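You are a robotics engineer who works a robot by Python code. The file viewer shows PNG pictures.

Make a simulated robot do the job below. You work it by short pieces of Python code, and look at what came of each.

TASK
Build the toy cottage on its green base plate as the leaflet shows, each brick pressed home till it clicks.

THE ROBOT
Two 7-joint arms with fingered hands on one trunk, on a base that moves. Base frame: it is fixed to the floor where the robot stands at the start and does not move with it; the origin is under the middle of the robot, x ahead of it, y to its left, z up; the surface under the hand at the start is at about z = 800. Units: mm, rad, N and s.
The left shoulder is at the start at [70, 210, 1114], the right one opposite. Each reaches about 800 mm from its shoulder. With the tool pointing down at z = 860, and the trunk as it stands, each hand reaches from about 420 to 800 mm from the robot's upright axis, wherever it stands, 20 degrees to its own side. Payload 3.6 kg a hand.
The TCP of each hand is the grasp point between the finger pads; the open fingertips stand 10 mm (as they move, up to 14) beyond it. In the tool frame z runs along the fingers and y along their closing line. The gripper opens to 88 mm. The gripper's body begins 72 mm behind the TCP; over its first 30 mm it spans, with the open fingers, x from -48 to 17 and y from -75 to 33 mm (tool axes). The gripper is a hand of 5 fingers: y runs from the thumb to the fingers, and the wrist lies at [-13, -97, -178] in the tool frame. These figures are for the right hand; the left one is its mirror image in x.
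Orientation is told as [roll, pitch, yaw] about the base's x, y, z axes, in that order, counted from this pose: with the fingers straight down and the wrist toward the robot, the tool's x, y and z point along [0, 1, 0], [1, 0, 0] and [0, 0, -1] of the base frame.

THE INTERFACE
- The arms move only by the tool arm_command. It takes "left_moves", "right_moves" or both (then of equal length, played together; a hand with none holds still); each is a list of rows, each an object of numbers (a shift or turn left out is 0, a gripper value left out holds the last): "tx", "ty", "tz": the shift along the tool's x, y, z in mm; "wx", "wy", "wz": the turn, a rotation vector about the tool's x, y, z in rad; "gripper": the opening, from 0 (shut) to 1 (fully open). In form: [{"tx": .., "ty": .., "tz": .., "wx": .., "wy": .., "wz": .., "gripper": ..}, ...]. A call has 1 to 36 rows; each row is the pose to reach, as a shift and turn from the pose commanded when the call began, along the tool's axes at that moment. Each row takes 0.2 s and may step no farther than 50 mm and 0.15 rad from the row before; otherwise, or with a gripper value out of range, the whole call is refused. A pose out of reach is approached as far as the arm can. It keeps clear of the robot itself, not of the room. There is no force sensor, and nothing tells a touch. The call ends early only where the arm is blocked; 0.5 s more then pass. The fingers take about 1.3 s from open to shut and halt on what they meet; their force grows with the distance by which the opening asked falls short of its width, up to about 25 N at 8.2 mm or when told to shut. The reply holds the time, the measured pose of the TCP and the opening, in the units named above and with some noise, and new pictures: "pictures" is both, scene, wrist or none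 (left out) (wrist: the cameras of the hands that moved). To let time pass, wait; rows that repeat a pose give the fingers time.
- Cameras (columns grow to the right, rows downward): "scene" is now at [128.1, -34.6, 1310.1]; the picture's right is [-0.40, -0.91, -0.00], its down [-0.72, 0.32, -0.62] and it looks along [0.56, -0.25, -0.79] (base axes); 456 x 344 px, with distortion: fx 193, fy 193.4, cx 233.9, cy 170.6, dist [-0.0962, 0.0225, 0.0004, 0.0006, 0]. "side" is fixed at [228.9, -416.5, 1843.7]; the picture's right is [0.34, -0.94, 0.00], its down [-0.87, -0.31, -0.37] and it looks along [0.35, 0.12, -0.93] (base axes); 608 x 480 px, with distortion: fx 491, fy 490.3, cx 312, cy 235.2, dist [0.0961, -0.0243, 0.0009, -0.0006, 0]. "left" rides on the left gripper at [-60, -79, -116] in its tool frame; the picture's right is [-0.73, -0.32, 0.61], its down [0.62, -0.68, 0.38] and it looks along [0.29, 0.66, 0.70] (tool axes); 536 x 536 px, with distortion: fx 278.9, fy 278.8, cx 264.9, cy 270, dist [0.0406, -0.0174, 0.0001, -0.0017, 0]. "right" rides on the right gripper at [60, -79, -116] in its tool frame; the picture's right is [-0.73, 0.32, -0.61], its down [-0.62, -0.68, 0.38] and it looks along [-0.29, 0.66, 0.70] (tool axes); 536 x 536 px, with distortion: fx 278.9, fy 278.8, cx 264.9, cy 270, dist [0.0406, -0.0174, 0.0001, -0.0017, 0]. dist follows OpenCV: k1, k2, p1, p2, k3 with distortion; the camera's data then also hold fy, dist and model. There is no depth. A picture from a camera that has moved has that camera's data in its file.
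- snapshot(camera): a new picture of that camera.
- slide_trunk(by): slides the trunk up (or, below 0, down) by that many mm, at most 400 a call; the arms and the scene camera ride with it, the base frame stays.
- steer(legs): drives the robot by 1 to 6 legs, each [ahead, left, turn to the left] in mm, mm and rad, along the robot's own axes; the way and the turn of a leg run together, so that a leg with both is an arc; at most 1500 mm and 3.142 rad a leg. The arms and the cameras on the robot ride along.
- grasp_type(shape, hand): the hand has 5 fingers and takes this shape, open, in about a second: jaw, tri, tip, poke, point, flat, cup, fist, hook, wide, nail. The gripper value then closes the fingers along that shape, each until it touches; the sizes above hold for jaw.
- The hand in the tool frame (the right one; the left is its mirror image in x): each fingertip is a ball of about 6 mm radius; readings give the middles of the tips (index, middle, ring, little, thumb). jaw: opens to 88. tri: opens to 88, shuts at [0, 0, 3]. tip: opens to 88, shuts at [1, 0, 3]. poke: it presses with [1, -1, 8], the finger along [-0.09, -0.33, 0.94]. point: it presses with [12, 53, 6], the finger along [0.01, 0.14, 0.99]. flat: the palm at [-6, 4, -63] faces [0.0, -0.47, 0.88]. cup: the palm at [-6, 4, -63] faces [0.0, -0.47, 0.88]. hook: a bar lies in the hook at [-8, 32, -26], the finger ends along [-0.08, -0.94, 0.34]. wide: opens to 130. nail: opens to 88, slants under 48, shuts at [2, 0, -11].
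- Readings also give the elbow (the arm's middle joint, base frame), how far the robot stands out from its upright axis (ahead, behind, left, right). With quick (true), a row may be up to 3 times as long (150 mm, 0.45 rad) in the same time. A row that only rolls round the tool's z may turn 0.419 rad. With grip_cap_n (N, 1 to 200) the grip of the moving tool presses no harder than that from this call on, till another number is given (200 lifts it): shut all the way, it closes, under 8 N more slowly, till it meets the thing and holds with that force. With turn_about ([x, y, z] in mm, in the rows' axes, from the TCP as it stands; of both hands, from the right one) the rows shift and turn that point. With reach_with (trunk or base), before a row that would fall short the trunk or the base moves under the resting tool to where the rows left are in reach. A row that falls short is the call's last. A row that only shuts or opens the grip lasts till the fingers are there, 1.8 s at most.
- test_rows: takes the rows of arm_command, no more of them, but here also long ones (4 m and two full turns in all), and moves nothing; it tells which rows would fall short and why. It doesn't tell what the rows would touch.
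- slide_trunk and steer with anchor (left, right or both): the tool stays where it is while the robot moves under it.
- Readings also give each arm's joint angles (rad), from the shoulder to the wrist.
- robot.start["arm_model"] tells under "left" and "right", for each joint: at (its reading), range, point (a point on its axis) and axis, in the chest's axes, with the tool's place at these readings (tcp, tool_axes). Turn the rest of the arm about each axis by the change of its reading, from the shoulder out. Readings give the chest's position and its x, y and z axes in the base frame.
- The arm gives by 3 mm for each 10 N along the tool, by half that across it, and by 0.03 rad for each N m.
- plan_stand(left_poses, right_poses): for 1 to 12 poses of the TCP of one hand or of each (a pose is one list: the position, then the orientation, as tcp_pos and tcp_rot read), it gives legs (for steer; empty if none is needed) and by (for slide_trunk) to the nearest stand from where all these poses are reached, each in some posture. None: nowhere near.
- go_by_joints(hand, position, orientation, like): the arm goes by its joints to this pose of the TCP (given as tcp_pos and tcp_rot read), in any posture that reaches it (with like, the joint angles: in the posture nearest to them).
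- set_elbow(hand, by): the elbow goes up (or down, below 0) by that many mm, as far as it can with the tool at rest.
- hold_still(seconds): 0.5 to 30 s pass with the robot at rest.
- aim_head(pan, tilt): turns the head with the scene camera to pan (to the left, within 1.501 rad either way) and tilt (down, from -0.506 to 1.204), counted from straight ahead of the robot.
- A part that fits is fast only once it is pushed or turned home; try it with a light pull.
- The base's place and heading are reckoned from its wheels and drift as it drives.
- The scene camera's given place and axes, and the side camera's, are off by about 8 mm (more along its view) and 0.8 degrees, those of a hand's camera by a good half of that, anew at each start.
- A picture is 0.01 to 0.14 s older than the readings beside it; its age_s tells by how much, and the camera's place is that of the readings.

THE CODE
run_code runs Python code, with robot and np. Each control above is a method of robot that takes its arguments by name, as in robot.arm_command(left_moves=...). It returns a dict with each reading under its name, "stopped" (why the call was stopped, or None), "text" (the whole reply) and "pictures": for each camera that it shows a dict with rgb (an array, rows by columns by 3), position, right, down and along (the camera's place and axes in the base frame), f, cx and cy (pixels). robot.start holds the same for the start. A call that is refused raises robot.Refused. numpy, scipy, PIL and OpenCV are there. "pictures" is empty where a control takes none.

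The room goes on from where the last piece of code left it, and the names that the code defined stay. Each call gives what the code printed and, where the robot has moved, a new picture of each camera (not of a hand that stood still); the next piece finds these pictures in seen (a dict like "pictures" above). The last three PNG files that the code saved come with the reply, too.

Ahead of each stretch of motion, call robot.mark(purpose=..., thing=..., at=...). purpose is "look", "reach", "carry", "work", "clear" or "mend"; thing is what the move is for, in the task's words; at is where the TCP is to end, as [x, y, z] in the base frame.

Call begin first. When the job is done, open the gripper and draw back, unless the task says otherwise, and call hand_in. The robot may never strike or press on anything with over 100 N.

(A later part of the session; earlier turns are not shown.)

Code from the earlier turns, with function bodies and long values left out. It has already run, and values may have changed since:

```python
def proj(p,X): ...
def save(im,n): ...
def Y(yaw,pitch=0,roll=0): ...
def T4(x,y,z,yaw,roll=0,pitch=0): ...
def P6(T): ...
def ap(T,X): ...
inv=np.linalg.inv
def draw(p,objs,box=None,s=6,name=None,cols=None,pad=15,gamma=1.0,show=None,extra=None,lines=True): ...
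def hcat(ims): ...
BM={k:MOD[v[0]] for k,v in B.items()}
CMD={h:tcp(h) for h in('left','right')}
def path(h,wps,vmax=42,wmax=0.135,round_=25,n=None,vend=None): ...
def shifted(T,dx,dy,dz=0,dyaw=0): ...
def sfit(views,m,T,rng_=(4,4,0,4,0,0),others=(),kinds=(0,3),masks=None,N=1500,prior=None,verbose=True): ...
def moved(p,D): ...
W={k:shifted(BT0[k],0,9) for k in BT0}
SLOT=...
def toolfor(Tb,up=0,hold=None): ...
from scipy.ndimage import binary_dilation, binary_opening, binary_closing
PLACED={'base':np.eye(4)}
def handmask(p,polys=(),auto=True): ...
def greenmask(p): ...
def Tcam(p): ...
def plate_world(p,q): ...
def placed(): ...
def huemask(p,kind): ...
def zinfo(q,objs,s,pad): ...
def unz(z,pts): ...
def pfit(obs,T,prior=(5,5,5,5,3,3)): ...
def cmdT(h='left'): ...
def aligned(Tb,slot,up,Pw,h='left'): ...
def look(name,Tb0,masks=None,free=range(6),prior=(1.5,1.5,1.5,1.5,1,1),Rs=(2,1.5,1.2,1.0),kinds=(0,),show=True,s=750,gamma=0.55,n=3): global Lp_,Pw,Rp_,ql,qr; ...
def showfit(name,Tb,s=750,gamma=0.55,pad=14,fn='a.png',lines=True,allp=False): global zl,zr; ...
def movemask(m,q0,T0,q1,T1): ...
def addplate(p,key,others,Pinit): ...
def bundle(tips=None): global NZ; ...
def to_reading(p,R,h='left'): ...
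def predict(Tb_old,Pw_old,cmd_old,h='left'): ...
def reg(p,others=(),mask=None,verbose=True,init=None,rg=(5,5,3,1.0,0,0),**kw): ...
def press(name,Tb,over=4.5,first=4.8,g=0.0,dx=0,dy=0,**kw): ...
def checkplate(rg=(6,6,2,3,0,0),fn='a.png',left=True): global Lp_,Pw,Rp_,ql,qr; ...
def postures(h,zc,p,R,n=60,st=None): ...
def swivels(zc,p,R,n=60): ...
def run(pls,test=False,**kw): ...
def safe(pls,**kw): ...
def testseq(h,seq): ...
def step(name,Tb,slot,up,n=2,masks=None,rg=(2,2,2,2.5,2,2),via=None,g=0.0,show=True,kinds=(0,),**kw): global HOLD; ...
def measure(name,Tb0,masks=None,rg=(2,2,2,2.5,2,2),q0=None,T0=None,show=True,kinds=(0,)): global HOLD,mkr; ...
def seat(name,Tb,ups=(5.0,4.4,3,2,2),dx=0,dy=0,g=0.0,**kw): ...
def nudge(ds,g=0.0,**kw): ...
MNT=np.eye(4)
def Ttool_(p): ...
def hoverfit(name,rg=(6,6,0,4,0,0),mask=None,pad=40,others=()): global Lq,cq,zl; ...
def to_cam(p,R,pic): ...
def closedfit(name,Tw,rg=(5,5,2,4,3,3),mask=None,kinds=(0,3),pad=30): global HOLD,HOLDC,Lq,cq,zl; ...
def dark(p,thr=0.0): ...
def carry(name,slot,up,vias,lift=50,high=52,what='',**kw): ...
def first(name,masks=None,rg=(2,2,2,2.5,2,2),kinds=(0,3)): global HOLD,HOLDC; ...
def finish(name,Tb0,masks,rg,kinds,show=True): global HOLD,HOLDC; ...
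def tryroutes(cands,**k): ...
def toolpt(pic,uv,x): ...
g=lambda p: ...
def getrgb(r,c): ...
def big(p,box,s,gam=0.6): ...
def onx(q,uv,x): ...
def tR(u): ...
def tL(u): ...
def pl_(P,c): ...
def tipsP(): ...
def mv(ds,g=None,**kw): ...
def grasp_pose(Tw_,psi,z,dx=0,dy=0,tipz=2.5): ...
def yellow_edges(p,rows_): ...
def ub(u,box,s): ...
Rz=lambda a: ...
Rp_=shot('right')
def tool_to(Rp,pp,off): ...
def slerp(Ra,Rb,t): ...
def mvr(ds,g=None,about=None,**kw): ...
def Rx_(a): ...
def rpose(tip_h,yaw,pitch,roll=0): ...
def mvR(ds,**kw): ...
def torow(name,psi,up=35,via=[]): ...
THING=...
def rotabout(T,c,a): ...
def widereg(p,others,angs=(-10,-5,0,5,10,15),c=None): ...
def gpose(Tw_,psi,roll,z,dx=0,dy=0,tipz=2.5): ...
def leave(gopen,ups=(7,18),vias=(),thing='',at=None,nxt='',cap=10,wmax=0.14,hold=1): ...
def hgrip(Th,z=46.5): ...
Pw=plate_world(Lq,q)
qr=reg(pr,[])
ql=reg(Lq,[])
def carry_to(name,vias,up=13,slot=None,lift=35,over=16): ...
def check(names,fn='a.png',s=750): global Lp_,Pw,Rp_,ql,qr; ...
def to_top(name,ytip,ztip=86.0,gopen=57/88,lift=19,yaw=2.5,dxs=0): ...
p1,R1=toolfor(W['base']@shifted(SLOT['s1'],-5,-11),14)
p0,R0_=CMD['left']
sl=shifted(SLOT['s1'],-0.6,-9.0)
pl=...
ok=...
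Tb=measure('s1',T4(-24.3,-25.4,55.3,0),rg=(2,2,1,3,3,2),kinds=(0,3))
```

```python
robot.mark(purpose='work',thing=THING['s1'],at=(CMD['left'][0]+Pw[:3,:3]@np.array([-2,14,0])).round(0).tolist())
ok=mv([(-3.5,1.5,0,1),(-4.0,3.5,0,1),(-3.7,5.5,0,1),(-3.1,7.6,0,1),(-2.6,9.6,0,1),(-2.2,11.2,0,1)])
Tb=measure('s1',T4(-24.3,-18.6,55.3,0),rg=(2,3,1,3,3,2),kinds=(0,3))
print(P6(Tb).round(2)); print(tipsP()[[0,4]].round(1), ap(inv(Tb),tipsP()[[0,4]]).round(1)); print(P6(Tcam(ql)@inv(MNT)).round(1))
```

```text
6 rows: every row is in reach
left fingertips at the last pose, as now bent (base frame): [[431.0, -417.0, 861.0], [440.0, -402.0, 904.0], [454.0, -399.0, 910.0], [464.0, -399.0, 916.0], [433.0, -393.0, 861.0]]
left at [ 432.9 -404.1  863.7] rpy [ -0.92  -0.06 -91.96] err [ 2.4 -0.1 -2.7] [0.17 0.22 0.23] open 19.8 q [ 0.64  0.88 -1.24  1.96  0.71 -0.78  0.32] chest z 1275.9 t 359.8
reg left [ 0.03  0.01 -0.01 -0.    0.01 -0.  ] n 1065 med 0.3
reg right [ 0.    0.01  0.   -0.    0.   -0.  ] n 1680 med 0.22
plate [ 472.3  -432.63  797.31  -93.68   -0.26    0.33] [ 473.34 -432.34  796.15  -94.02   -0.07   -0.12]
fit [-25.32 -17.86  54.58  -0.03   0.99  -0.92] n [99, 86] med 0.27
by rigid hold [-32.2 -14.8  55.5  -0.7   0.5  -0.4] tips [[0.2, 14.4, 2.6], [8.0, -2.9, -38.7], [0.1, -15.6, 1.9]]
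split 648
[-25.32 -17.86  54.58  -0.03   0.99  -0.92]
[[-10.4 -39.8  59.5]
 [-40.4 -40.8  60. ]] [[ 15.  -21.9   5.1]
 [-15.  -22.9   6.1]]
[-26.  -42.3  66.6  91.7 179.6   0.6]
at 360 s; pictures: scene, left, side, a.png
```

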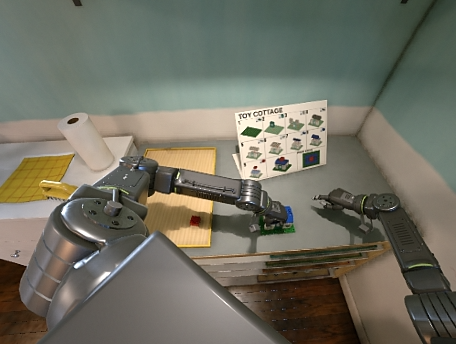

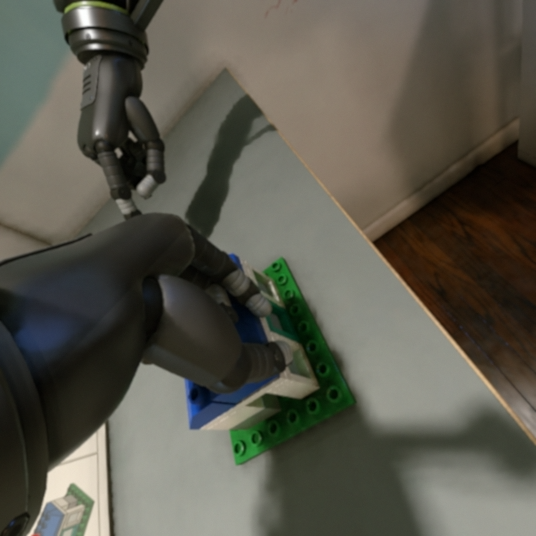

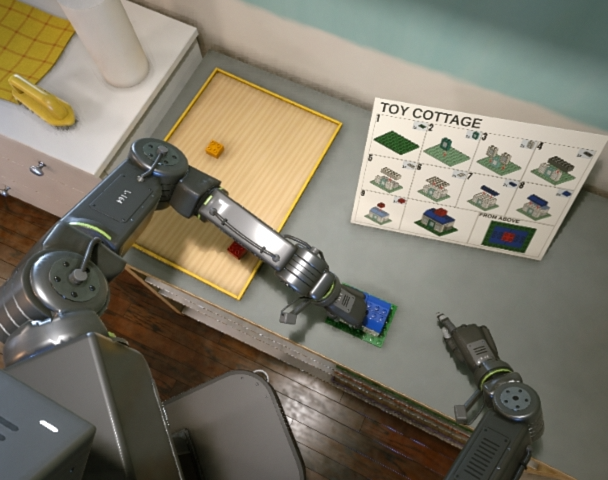

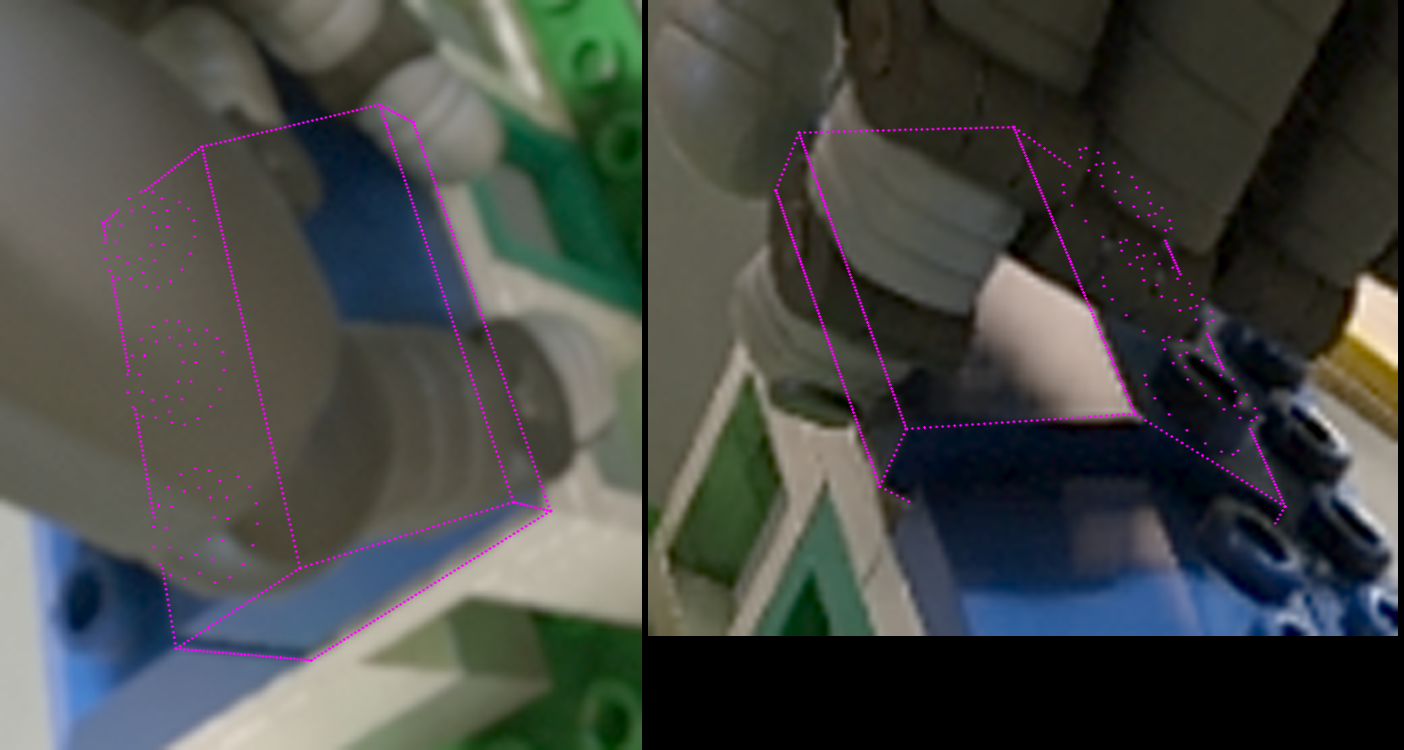

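```python
def bluemask(p,it=3):
    a=p['rgb'].astype(float); b=(a[...,2]>a[...,0]+6)&(a[...,2]>a[...,1]+2)
    return ~binary_dilation(b,iterations=it)
def flatfit(name,T0,rg=(2,2,0,2,0,0),both=True,s=750):
    vs=[ql,qr] if both else [ql]
    T=sfit(vs,BM[name],T0,rg,others=placed(),kinds=(0,3),masks=[bluemask(v) for v in vs],prior=None,N=3000)
    showfit(name,T,gamma=0.6,pad=18,s=s); return T
Tl=flatfit('s1',T4(-24.3,-17.9,55.25,0),both=False)
Tb=flatfit('s1',T4(-24.3,-17.9,55.25,0),s=900)
```

```text
fit [-25.73 -18.34  55.25   0.09   0.     0.  ] n [74] med 0.17
split 644
fit [-25.71 -18.3   55.25   0.17   0.     0.  ] n [73, 26] med 0.24
split 771
at 360 s; pictures: a.png
```

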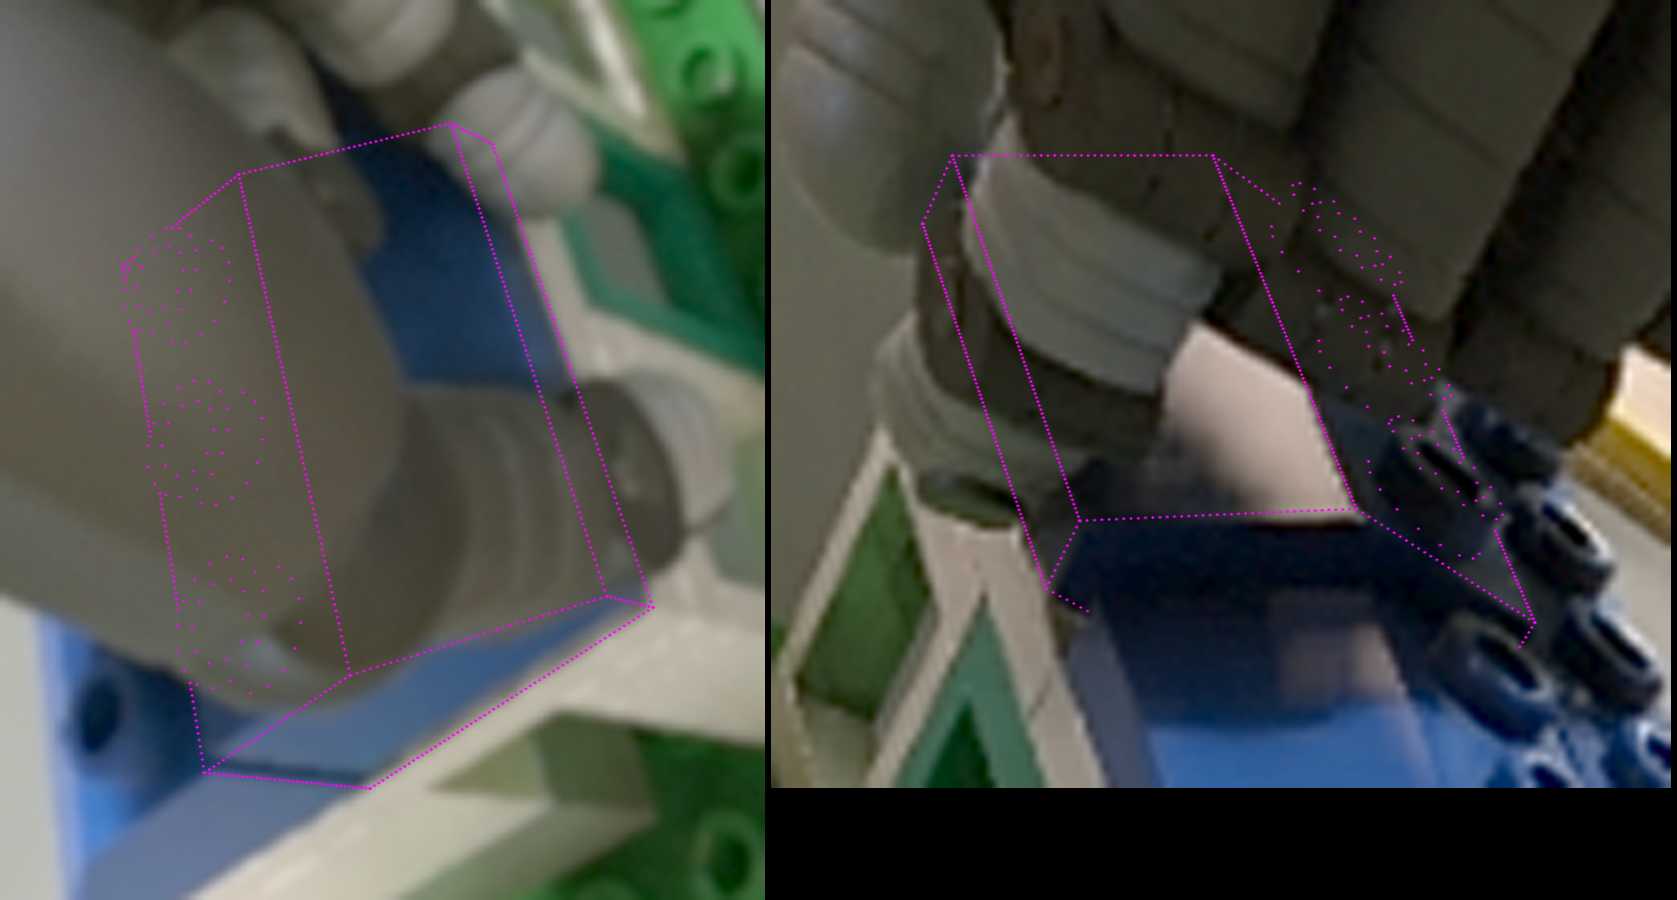

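```python
Tt=T4(-24.0,-18.0,55.25,0)
objs=[(BM['s1'],Tt)]+placed()
ul=proj(ql,np.array([[-47.75,-18,55.25]]))[0]; ur=proj(qr,np.array([[-0.25,-20,68]]))[0]; print(ul,ur)
bl=(int(ul[0]-32),int(ul[1]-28),int(ul[0]+32),int(ul[1]+28)); br=(int(ur[0]-30),int(ur[1]-24),int(ur[0]+30),int(ur[1]+24))
i1=draw(ql,objs,box=bl,s=13,gamma=0.7,show=[0,8,7]); zl=draw.last
i2=draw(qr,objs,box=br,s=14,gamma=0.5,show=[0,11]); zr=draw.last
print(list(PLACED.keys()),zl,zr)
save(hcat([i1,i2]),'a.png'); print(i1.shape)
```

```text
[256.04762613 388.6250616 ] [115.71582179  76.10439255]
['base', 'door', 'winR', 'winL', 'grey', 'white', 'plN', 'plF', 's4', 's2', 's3'] (224, 360, 13) (85, 52, 14)
(728, 832, 3)
at 360 s; pictures: a.png
```

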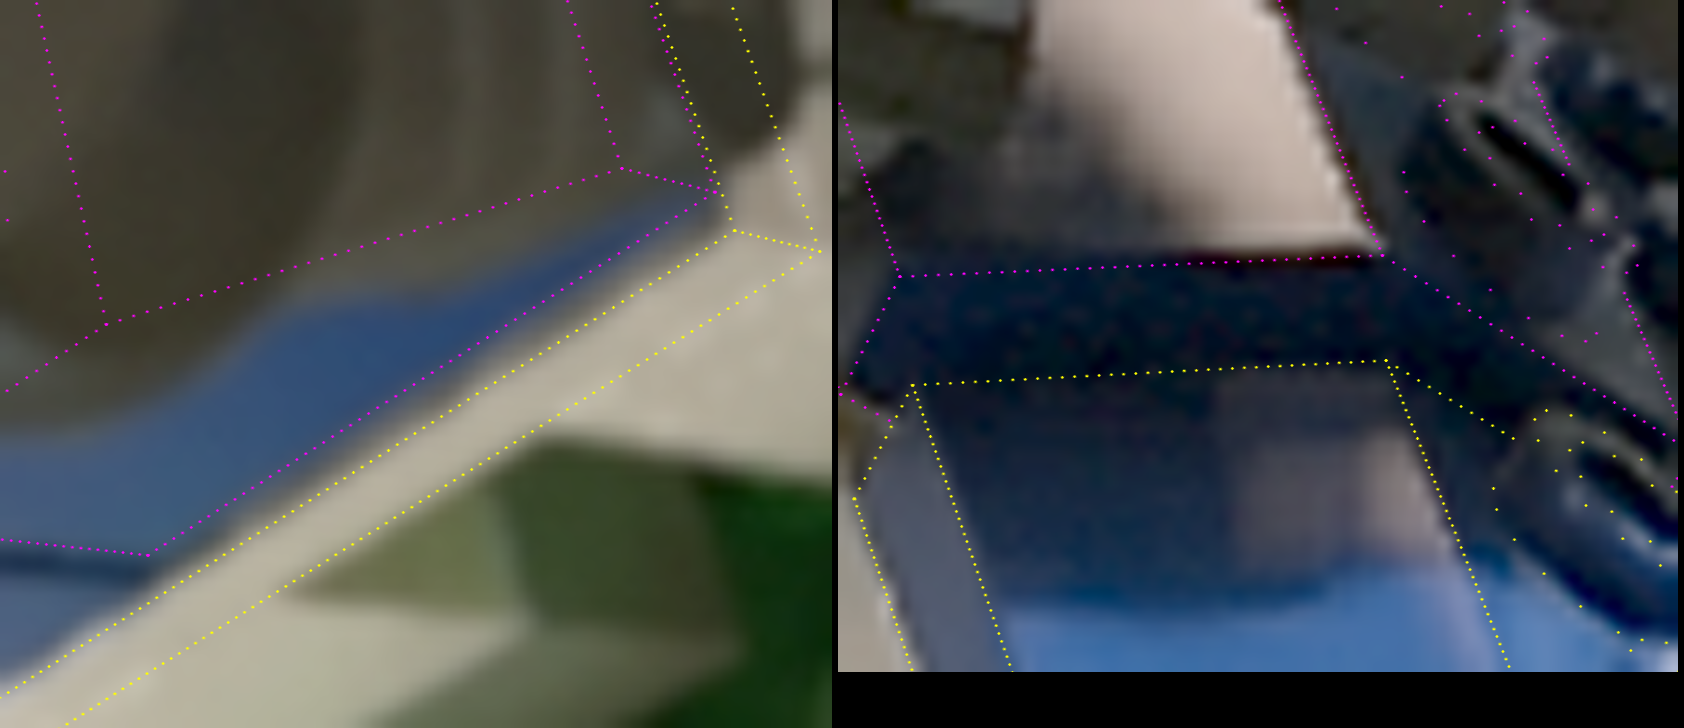

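```python
ok=mv([(0.3,1.1,0),(0.55,2.25,-0.1)])
look('s1',T4(-24,-16,55,0))
Tt=T4(-24.0,-16.0,55.25,0); objs=[(BM['s1'],Tt)]+placed()
def corner_view(Tt):
    objs=[(BM['s1'],Tt)]+placed()
    ul=proj(ql,np.array([[-47.75,-16,55.25]]))[0]; ur=proj(qr,np.array([[-0.25,-18,66]]))[0]
    bl=(int(ul[0]-32),int(ul[1]-28),int(ul[0]+32),int(ul[1]+28)); br=(int(ur[0]-32),int(ur[1]-26),int(ur[0]+28),int(ur[1]+26))
    save(hcat([draw(ql,objs,box=bl,s=13,gamma=0.7,show=[0,7]),draw(qr,objs,box=br,s=14,gamma=0.5,show=[0,11])]),'a.png')
corner_view(Tt); print(tipsP()[[0,4]].round(1))
```

```text
2 rows: every row is in reach
left fingertips at the last pose, as now bent (base frame): [[434.0, -420.0, 860.0], [442.0, -403.0, 903.0], [456.0, -400.0, 910.0], [466.0, -399.0, 915.0], [435.0, -389.0, 861.0]]
left at [ 434.7 -404.1  862.3] rpy [ -0.92  -0.06 -91.96] err [ 2.   0.6 -4. ] [0.17 0.22 0.23] open 19.8 q [ 0.65  0.88 -1.24  1.96  0.72 -0.77  0.31] chest z 1275.9 t 360.6
reg left [ 0.02  0.   -0.02 -0.    0.01 -0.  ] n 1119 med 0.29
reg right [-0.01  0.01  0.   -0.   -0.   -0.  ] n 1661 med 0.23
plate [ 471.13 -432.53  796.32  -93.73   -0.36    0.39] [ 473.33 -432.37  796.19  -94.01   -0.07   -0.13]
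[[-10.2 -37.5  58.9]
 [-40.2 -38.5  59.4]]
at 361 s; pictures: scene, side, a.png
```

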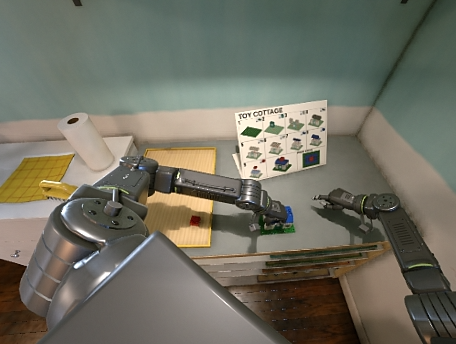

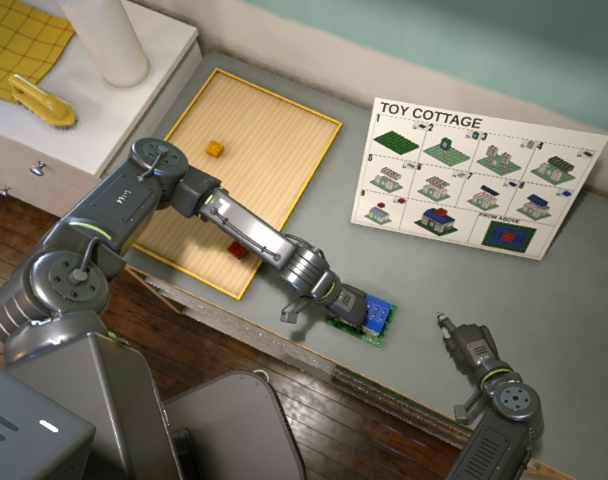

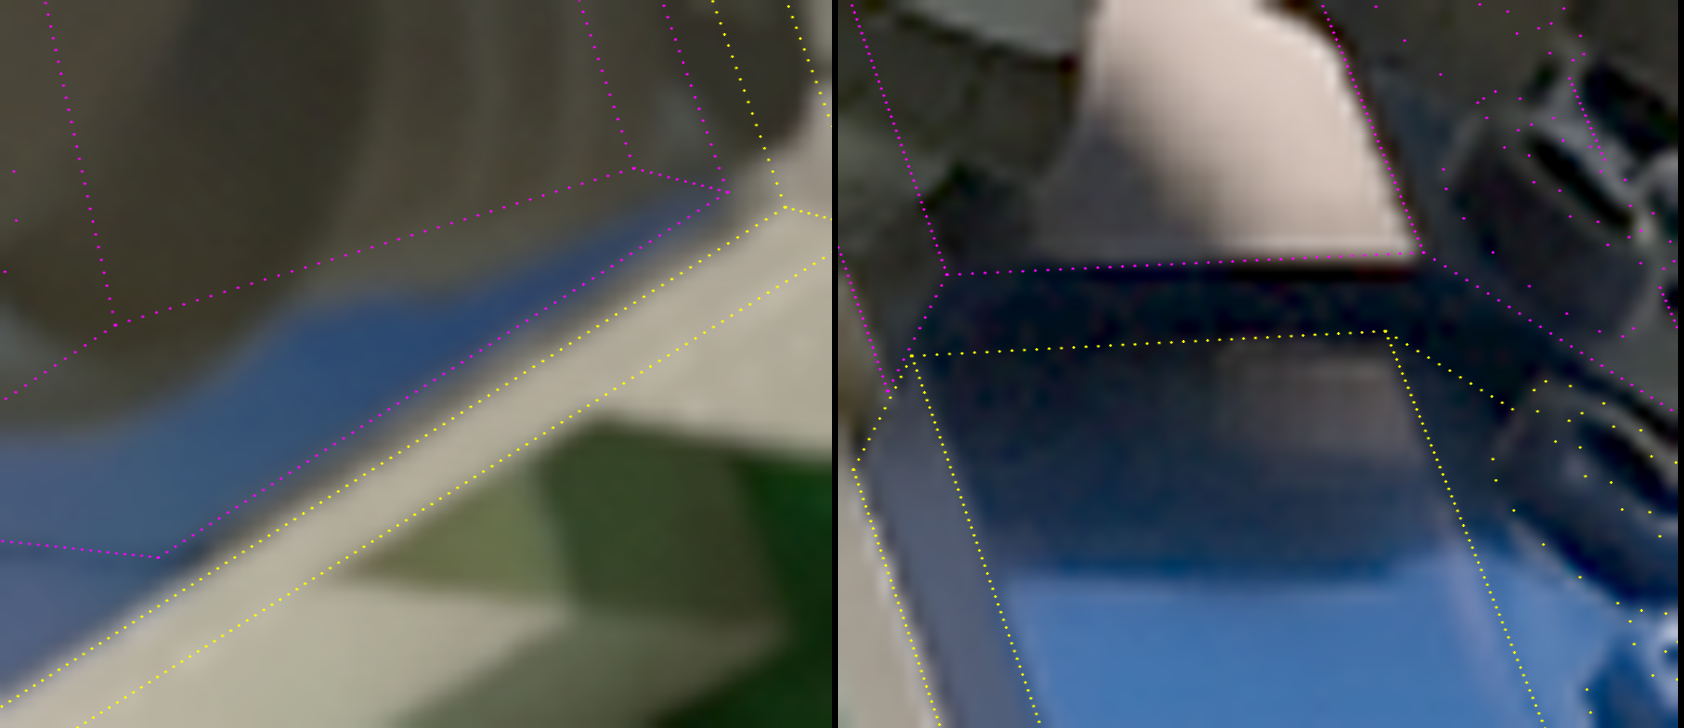

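```python
c_=tipsP()[[0,4]].mean(0); d=np.array([-24,-14.8,86.0])-c_; print(d.round(1))
robot.mark(purpose='reach',thing=THING['s1'],at=(CMD['left'][0]+Pw[:3,:3]@d).round(0).tolist())
ok=mv([(0,-3,1),(0.2,-2,11,0.3),(0.5,6,22,0.6),(d[0],d[1]*0.72,d[2]+1.5,1),(d[0],d[1],d[2],1)],g=[18/88,15/88,11/88,5/88,5/88],grip_cap_n=6)
Tb=measure('s1',T4(-24,-16,54.7,0),rg=(1,1,1,1.5,3,2),kinds=(0,3))
print(P6(Tb).round(2)); print(tipsP()[[0,4]].round(1), ap(inv(Tb),tipsP()[[0,4]]).round(1)); print(P6(Tcam(ql)@inv(MNT)).round(1))
```

```text
[ 1.2 23.2 26.9]
5 rows: every row is in reach
left fingertips at the last pose, as now bent (base frame): [[457.0, -423.0, 887.0], [465.0, -405.0, 930.0], [479.0, -403.0, 937.0], [489.0, -402.0, 942.0], [458.0, -392.0, 888.0]]
left at [ 458.1 -408.3  890.9] rpy [ -0.63  -0.17 -91.1 ] err [ 2.1 -0.8 -2.1] [ 0.05 -0.06  0.09] open 3.6 q [ 0.7   0.92 -1.21  1.97  0.82 -0.8   0.27] chest z 1275.9 t 362.1
reg left [ 0.01  0.01 -0.01 -0.    0.   -0.  ] n 1311 med 0.32
reg right [-0.01  0.    0.   -0.   -0.    0.  ] n 1713 med 0.23
plate [ 471.48 -432.73  795.75  -93.84   -0.69    0.54] [ 473.29 -432.45  796.18  -94.03   -0.1    -0.1 ]
fit [-24.36 -16.57  54.78   0.29  -1.38  -0.47] n [189, 171] med 0.39
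by rigid hold [-23.7   7.6  83.6   1.    1.7  -1.2] tips [[-0.3, 8.3, 3.1], [8.0, -2.9, -38.7], [1.0, -8.4, 2.2]]
split 699
[-24.36 -16.57  54.78   0.29  -1.38  -0.47]
[[-15.  -15.3  86.2]
 [-31.8 -14.8  86.8]] [[ 9.6  0.5 31.3]
 [-7.1  1.  32.2]]
[-24.5 -17.3  93.6  92.7 179.3  -0. ]
at 362 s; pictures: scene, left, side, a.png
```

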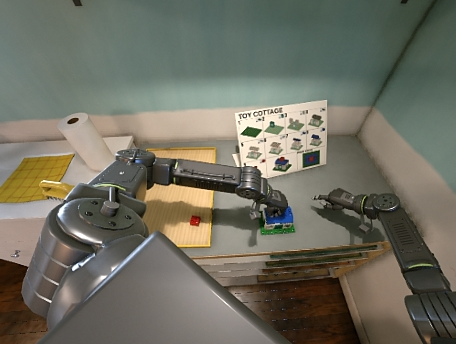

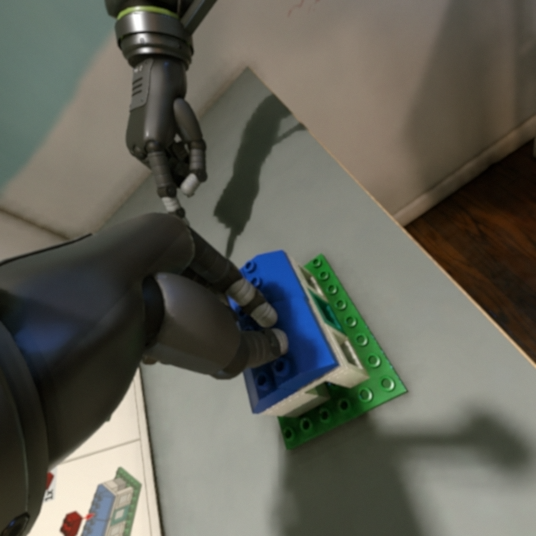

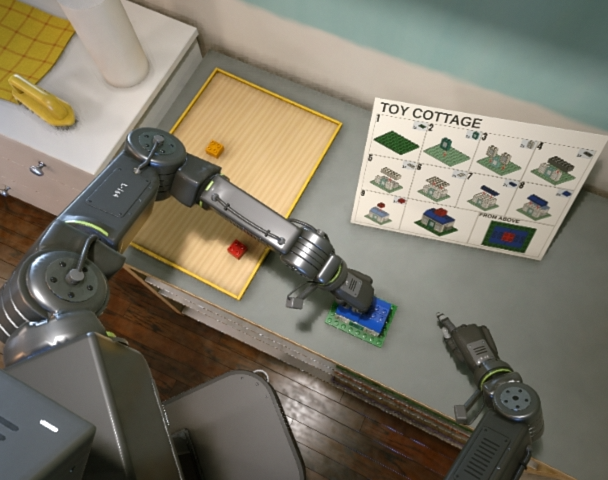

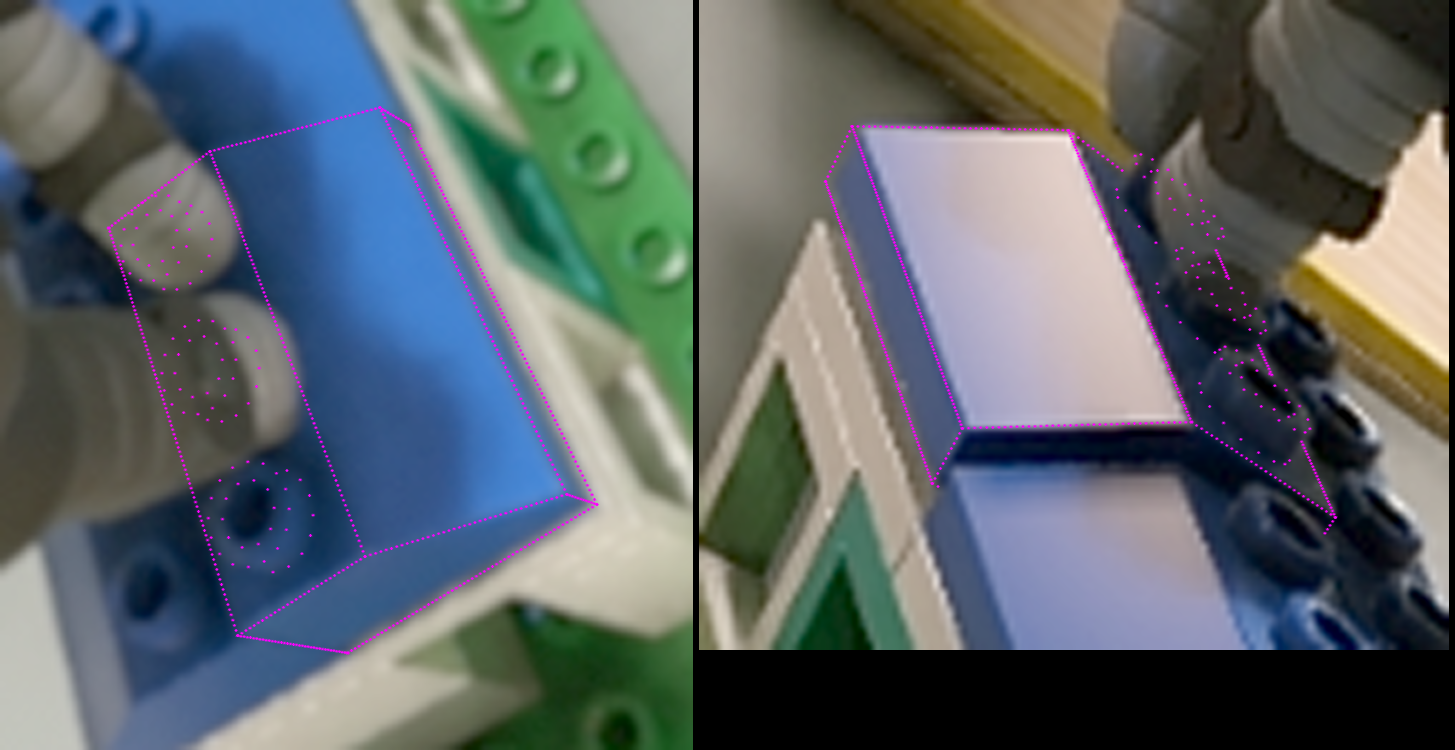

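```python
robot.mark(purpose='work',thing=THING['s1'],at=(CMD['left'][0]+[0,0,-11]).round(0).tolist())
ok=mv([(-0.5,0.3,-3),(-0.5,0.4,-6.5),(-0.5,0.4,-9.5),(-0.5,0.4,-11)])
Tb=measure('s1',T4(-24,-16,54.2,0),rg=(1,1,2,1.5,4,2),kinds=(0,3))
print(P6(Tb).round(2)); print(tipsP()[[0,4]].round(1), ap(inv(Tb),tipsP()[[0,4]]).round(1))
```

```text
4 rows: every row is in reach
left fingertips at the last pose, as now bent (base frame): [[457.0, -416.0, 875.0], [465.0, -405.0, 919.0], [479.0, -402.0, 926.0], [489.0, -401.0, 931.0], [458.0, -399.0, 877.0]]
left at [ 458.3 -409.   884.3] rpy [ -0.4   -0.29 -91.1 ] err [ 2.  -2.1  2.3] [-0.07 -0.29  0.09] open 5.5 q [ 0.69  0.91 -1.22  1.95  0.8  -0.78  0.26] chest z 1275.4 t 363.2
reg left [ 0.02  0.01 -0.01 -0.    0.01 -0.  ] n 1253 med 0.31
reg right [-0.01  0.01 -0.01 -0.   -0.   -0.  ] n 1713 med 0.23
plate [ 469.98 -432.82  795.89  -93.92   -0.63    0.57] [ 471.76 -431.66  795.27  -93.9    -0.24   -0.13]
fit [-24.01 -16.6   54.41   0.23  -0.4   -0.16] n [172, 164] med 0.29
by rigid hold [-23.7 -14.6  48.1   0.4  -1.2  -0.6] tips [[-0.2, 8.1, 3.9], [8.0, -2.9, -38.7], [1.0, -8.4, 2.2]]
split 700
[-24.01 -16.6   54.41   0.23  -0.4   -0.16]
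[[-15.2 -15.2  78.2]
 [-31.7 -14.8  79.6]] [[ 8.9  1.2 23.8]
 [-7.6  1.6 25.3]]
at 363 s; pictures: scene, left, side, a.png
```

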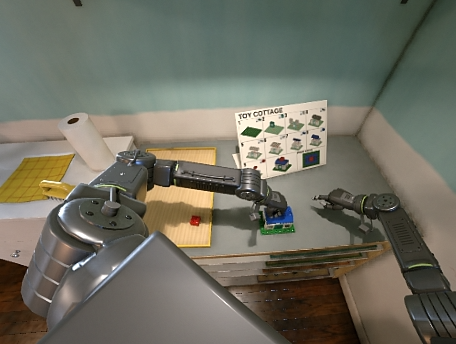

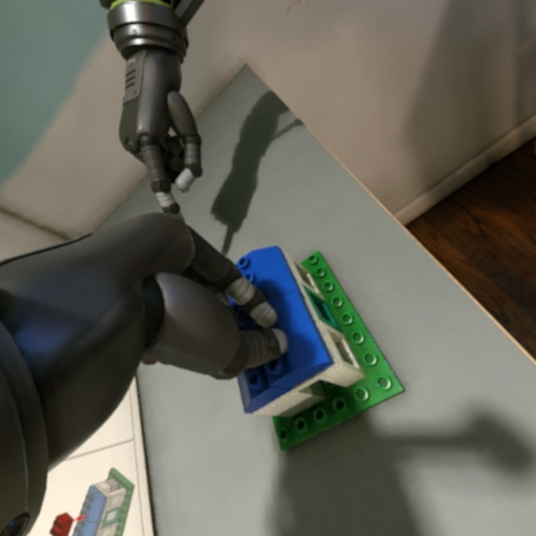

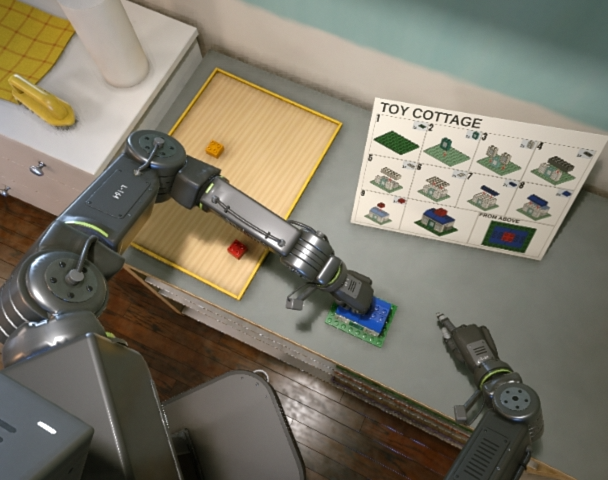

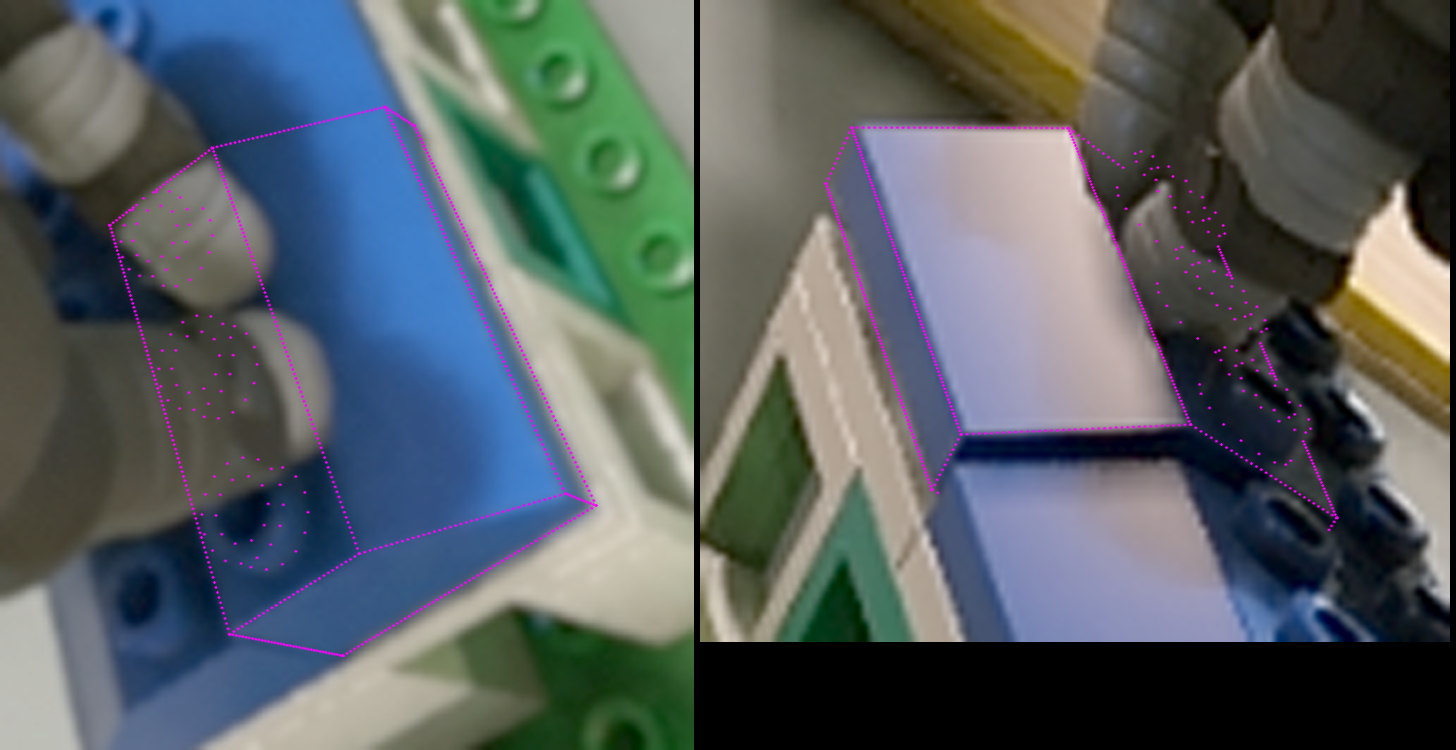

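```python
ok=mv([(0,-0.2,-3),(0,-0.4,-6.5),(0,-0.5,-9.5),(0,-0.5,-9.5)],grip_cap_n=6)
Tb=measure('s1',T4(-24,-16,51.8,0),rg=(1,1,2.5,1.5,4,2),kinds=(0,3))
print(P6(Tb).round(2)); print(tipsP()[[0,4]].round(1), ap(inv(Tb),tipsP()[[0,4]]).round(1))
PL2=dict(PLACED); objs=placed()+[(BM['s1'],SLOT['s1'])]
save(hcat([draw(ql,objs,s=850,gamma=0.6,lines=False),draw(qr,objs,s=850,gamma=0.6,lines=False)]),'b.png')
```

```text
4 rows: every row is in reach
left fingertips at the last pose, as now bent (base frame): [[456.0, -415.0, 866.0], [465.0, -405.0, 909.0], [479.0, -402.0, 915.0], [489.0, -401.0, 921.0], [457.0, -398.0, 867.0]]
left at [ 456.6 -408.9  878.5] rpy [ -0.4   -0.29 -91.1 ] err [ 0.9 -2.1  6. ] [-0.07 -0.29  0.09] open 7.1 q [ 0.69  0.9  -1.22  1.93  0.8  -0.78  0.26] chest z 1274.6 t 364.6
reg left [ 0.02  0.   -0.01 -0.    0.   -0.  ] n 1259 med 0.3
reg right [-0.02  0.01 -0.   -0.   -0.   -0.  ] n 1714 med 0.23
plate [ 472.34 -431.54  796.97  -93.84   -0.48    0.52] [ 472.07 -432.67  795.5   -93.84   -0.18   -0.14]
fit [-24.07 -16.34  51.52  -0.28  -1.05  -0.22] n [170, 135] med 0.25
by rigid hold [-22.5 -20.3  47.6   0.1  -0.6  -0.1] tips [[-0.6, 7.2, 3.5], [8.0, -2.9, -38.7], [0.4, -8.9, 1.8]]
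split 689
[-24.07 -16.34  51.52  -0.28  -1.05  -0.22]
[[-15.1 -16.7  74.8]
 [-31.3 -16.4  76.3]] [[ 9.  -0.7 23.2]
 [-7.1 -0.6 24.8]]
at 365 s; pictures: scene, left, side, a.png, b.png
```

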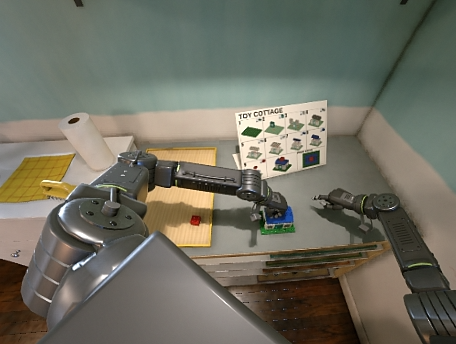

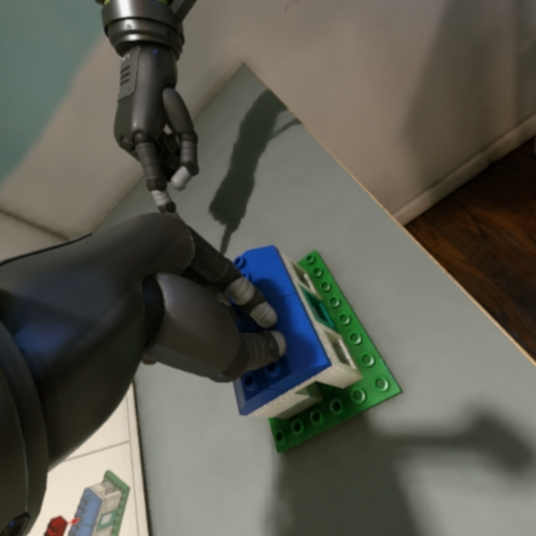

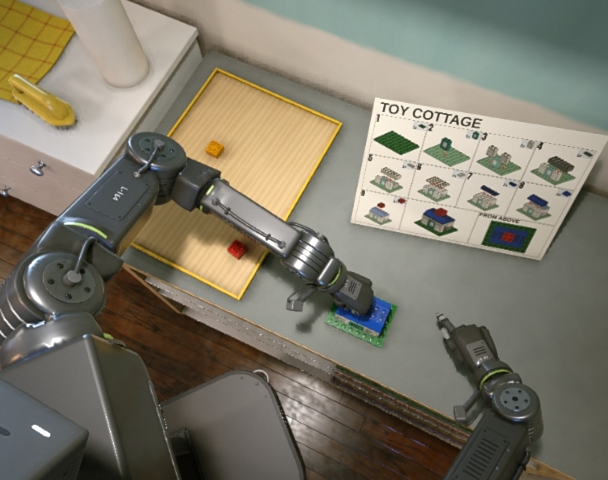

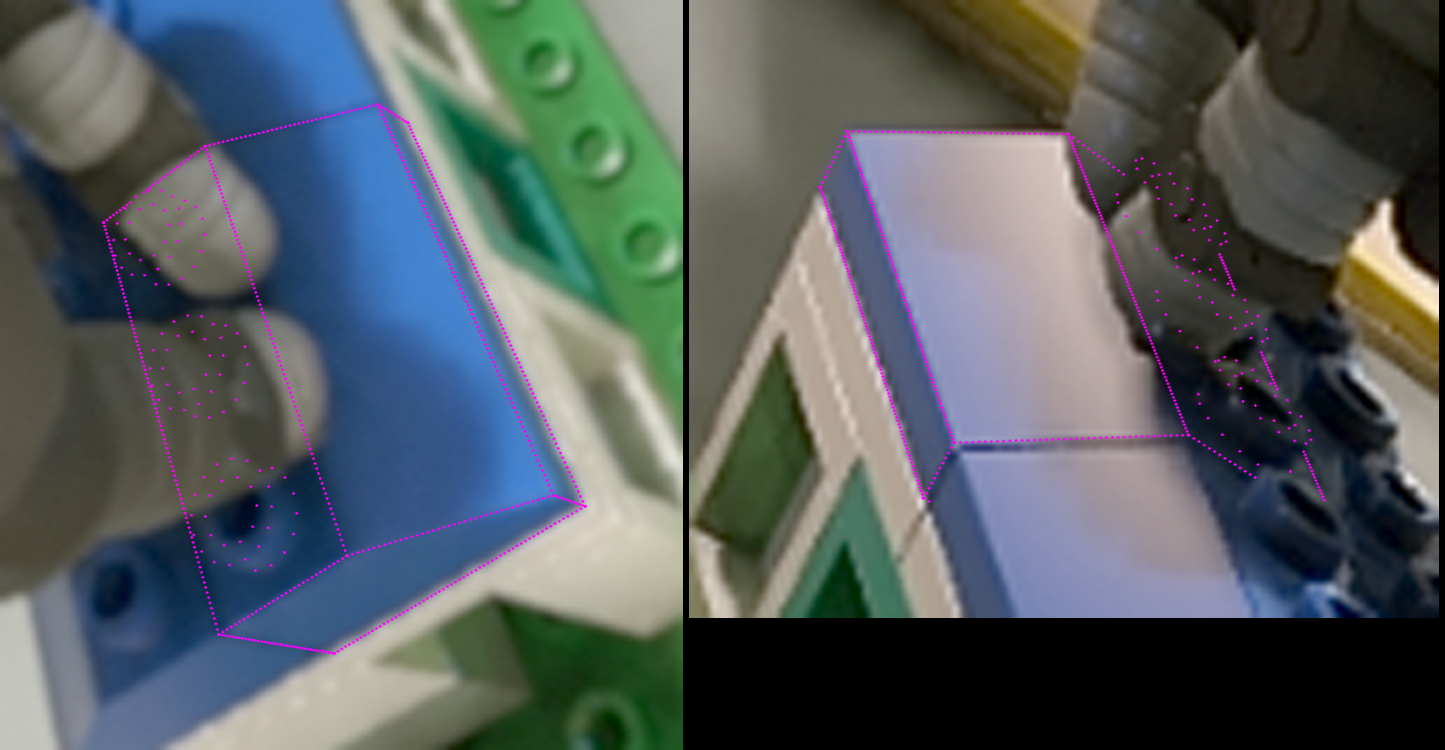

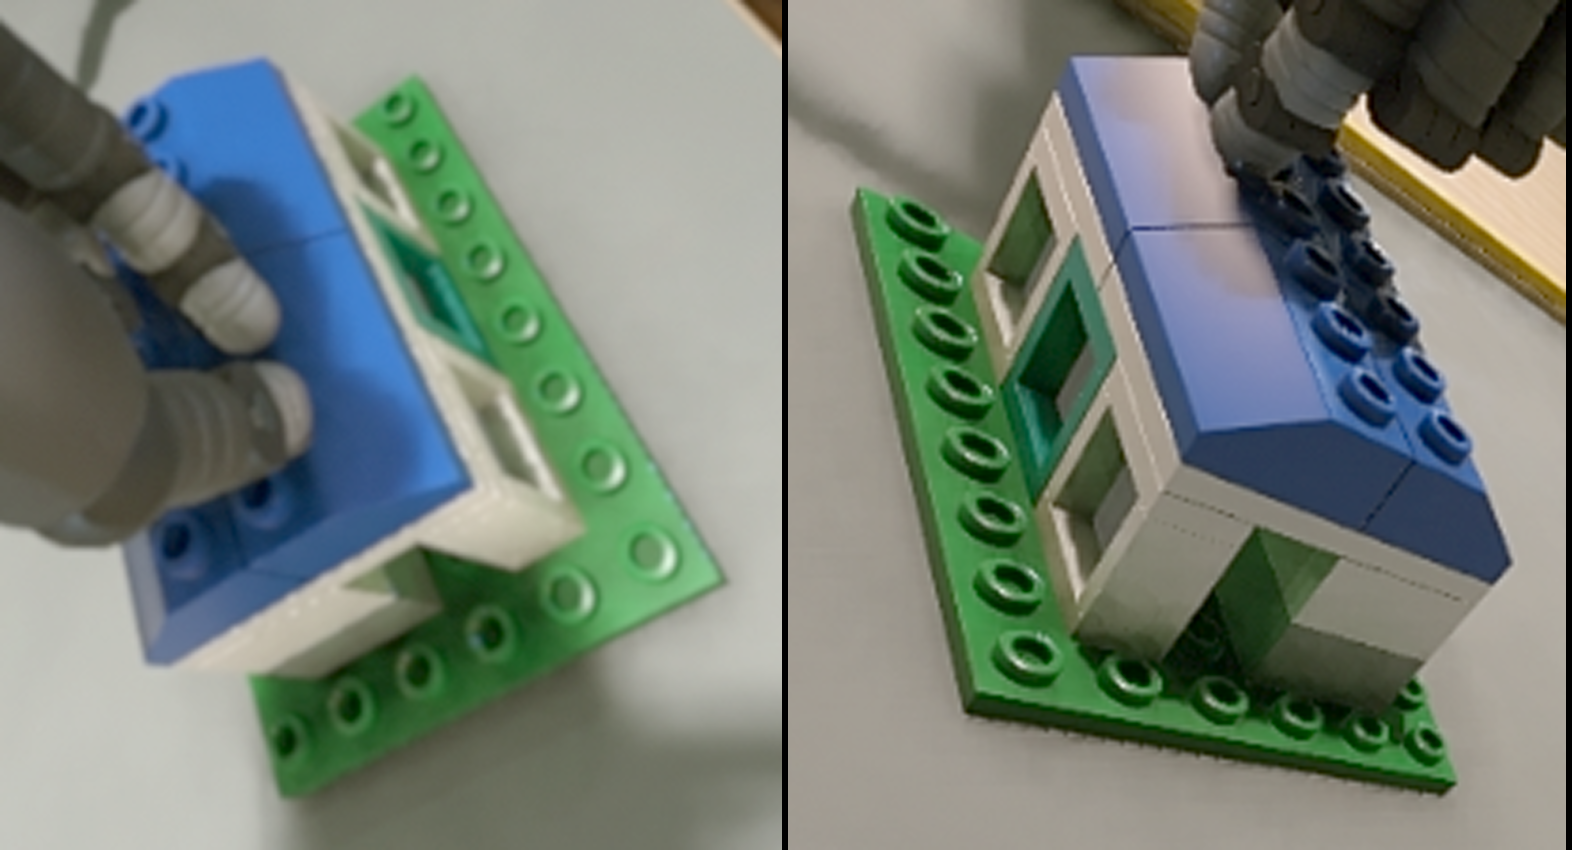

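```python
r0=Rp_; q0=qr
ok=mv([(0,-0.6,-2),(0,-1.0,-3.8),(0,-1.0,-3.8)],grip_cap_n=6)
Tb=measure('s1',T4(-24,-16,51.4,0),rg=(1,1,1,1.5,2,2),kinds=(0,3),show=False)
print(P6(Tb).round(2))
def seamview(q):
    u=proj(q,np.array([[0,-24,60.]]))[0]; return big(q,(int(u[0]-26),int(u[1]-22),int(u[0]+26),int(u[1]+22)),15,0.6)
save(hcat([seamview(q0),seamview(qr)]),'a.png')
```

```text
3 rows: every row is in reach
left fingertips at the last pose, as now bent (base frame): [[455.0, -414.0, 863.0], [464.0, -404.0, 905.0], [478.0, -402.0, 911.0], [488.0, -401.0, 917.0], [457.0, -398.0, 864.0]]
left at [ 454.5 -408.1  880.4] rpy [ -0.34  -0.06 -91.04] err [-0.2 -1.4 11.7] [ 0.16 -0.35  0.15] open 6.7 q [ 0.69  0.89 -1.22  1.93  0.8  -0.78  0.26] chest z 1274.8 t 365.9
reg left [ 0.02  0.01 -0.01 -0.    0.01  0.  ] n 1241 med 0.28
reg right [-0.01  0.01 -0.   -0.   -0.   -0.  ] n 1728 med 0.22
plate [ 472.1  -432.42  795.79  -93.83   -0.52    0.52] [ 471.98 -432.5   794.89  -93.85   -0.2    -0.16]
fit [-24.09 -16.31  51.37  -0.39  -1.54  -0.28] n [170, 140] med 0.19
by rigid hold [-25.8 -18.3  54.6  -0.2  -1.    0. ] tips [[-1.2, 7.3, 3.6], [6.7, -2.8, -39.2], [2.0, -9.1, 2.0]]
[-24.09 -16.31  51.37  -0.39  -1.54  -0.28]
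at 366 s; pictures: scene, side, a.png
```

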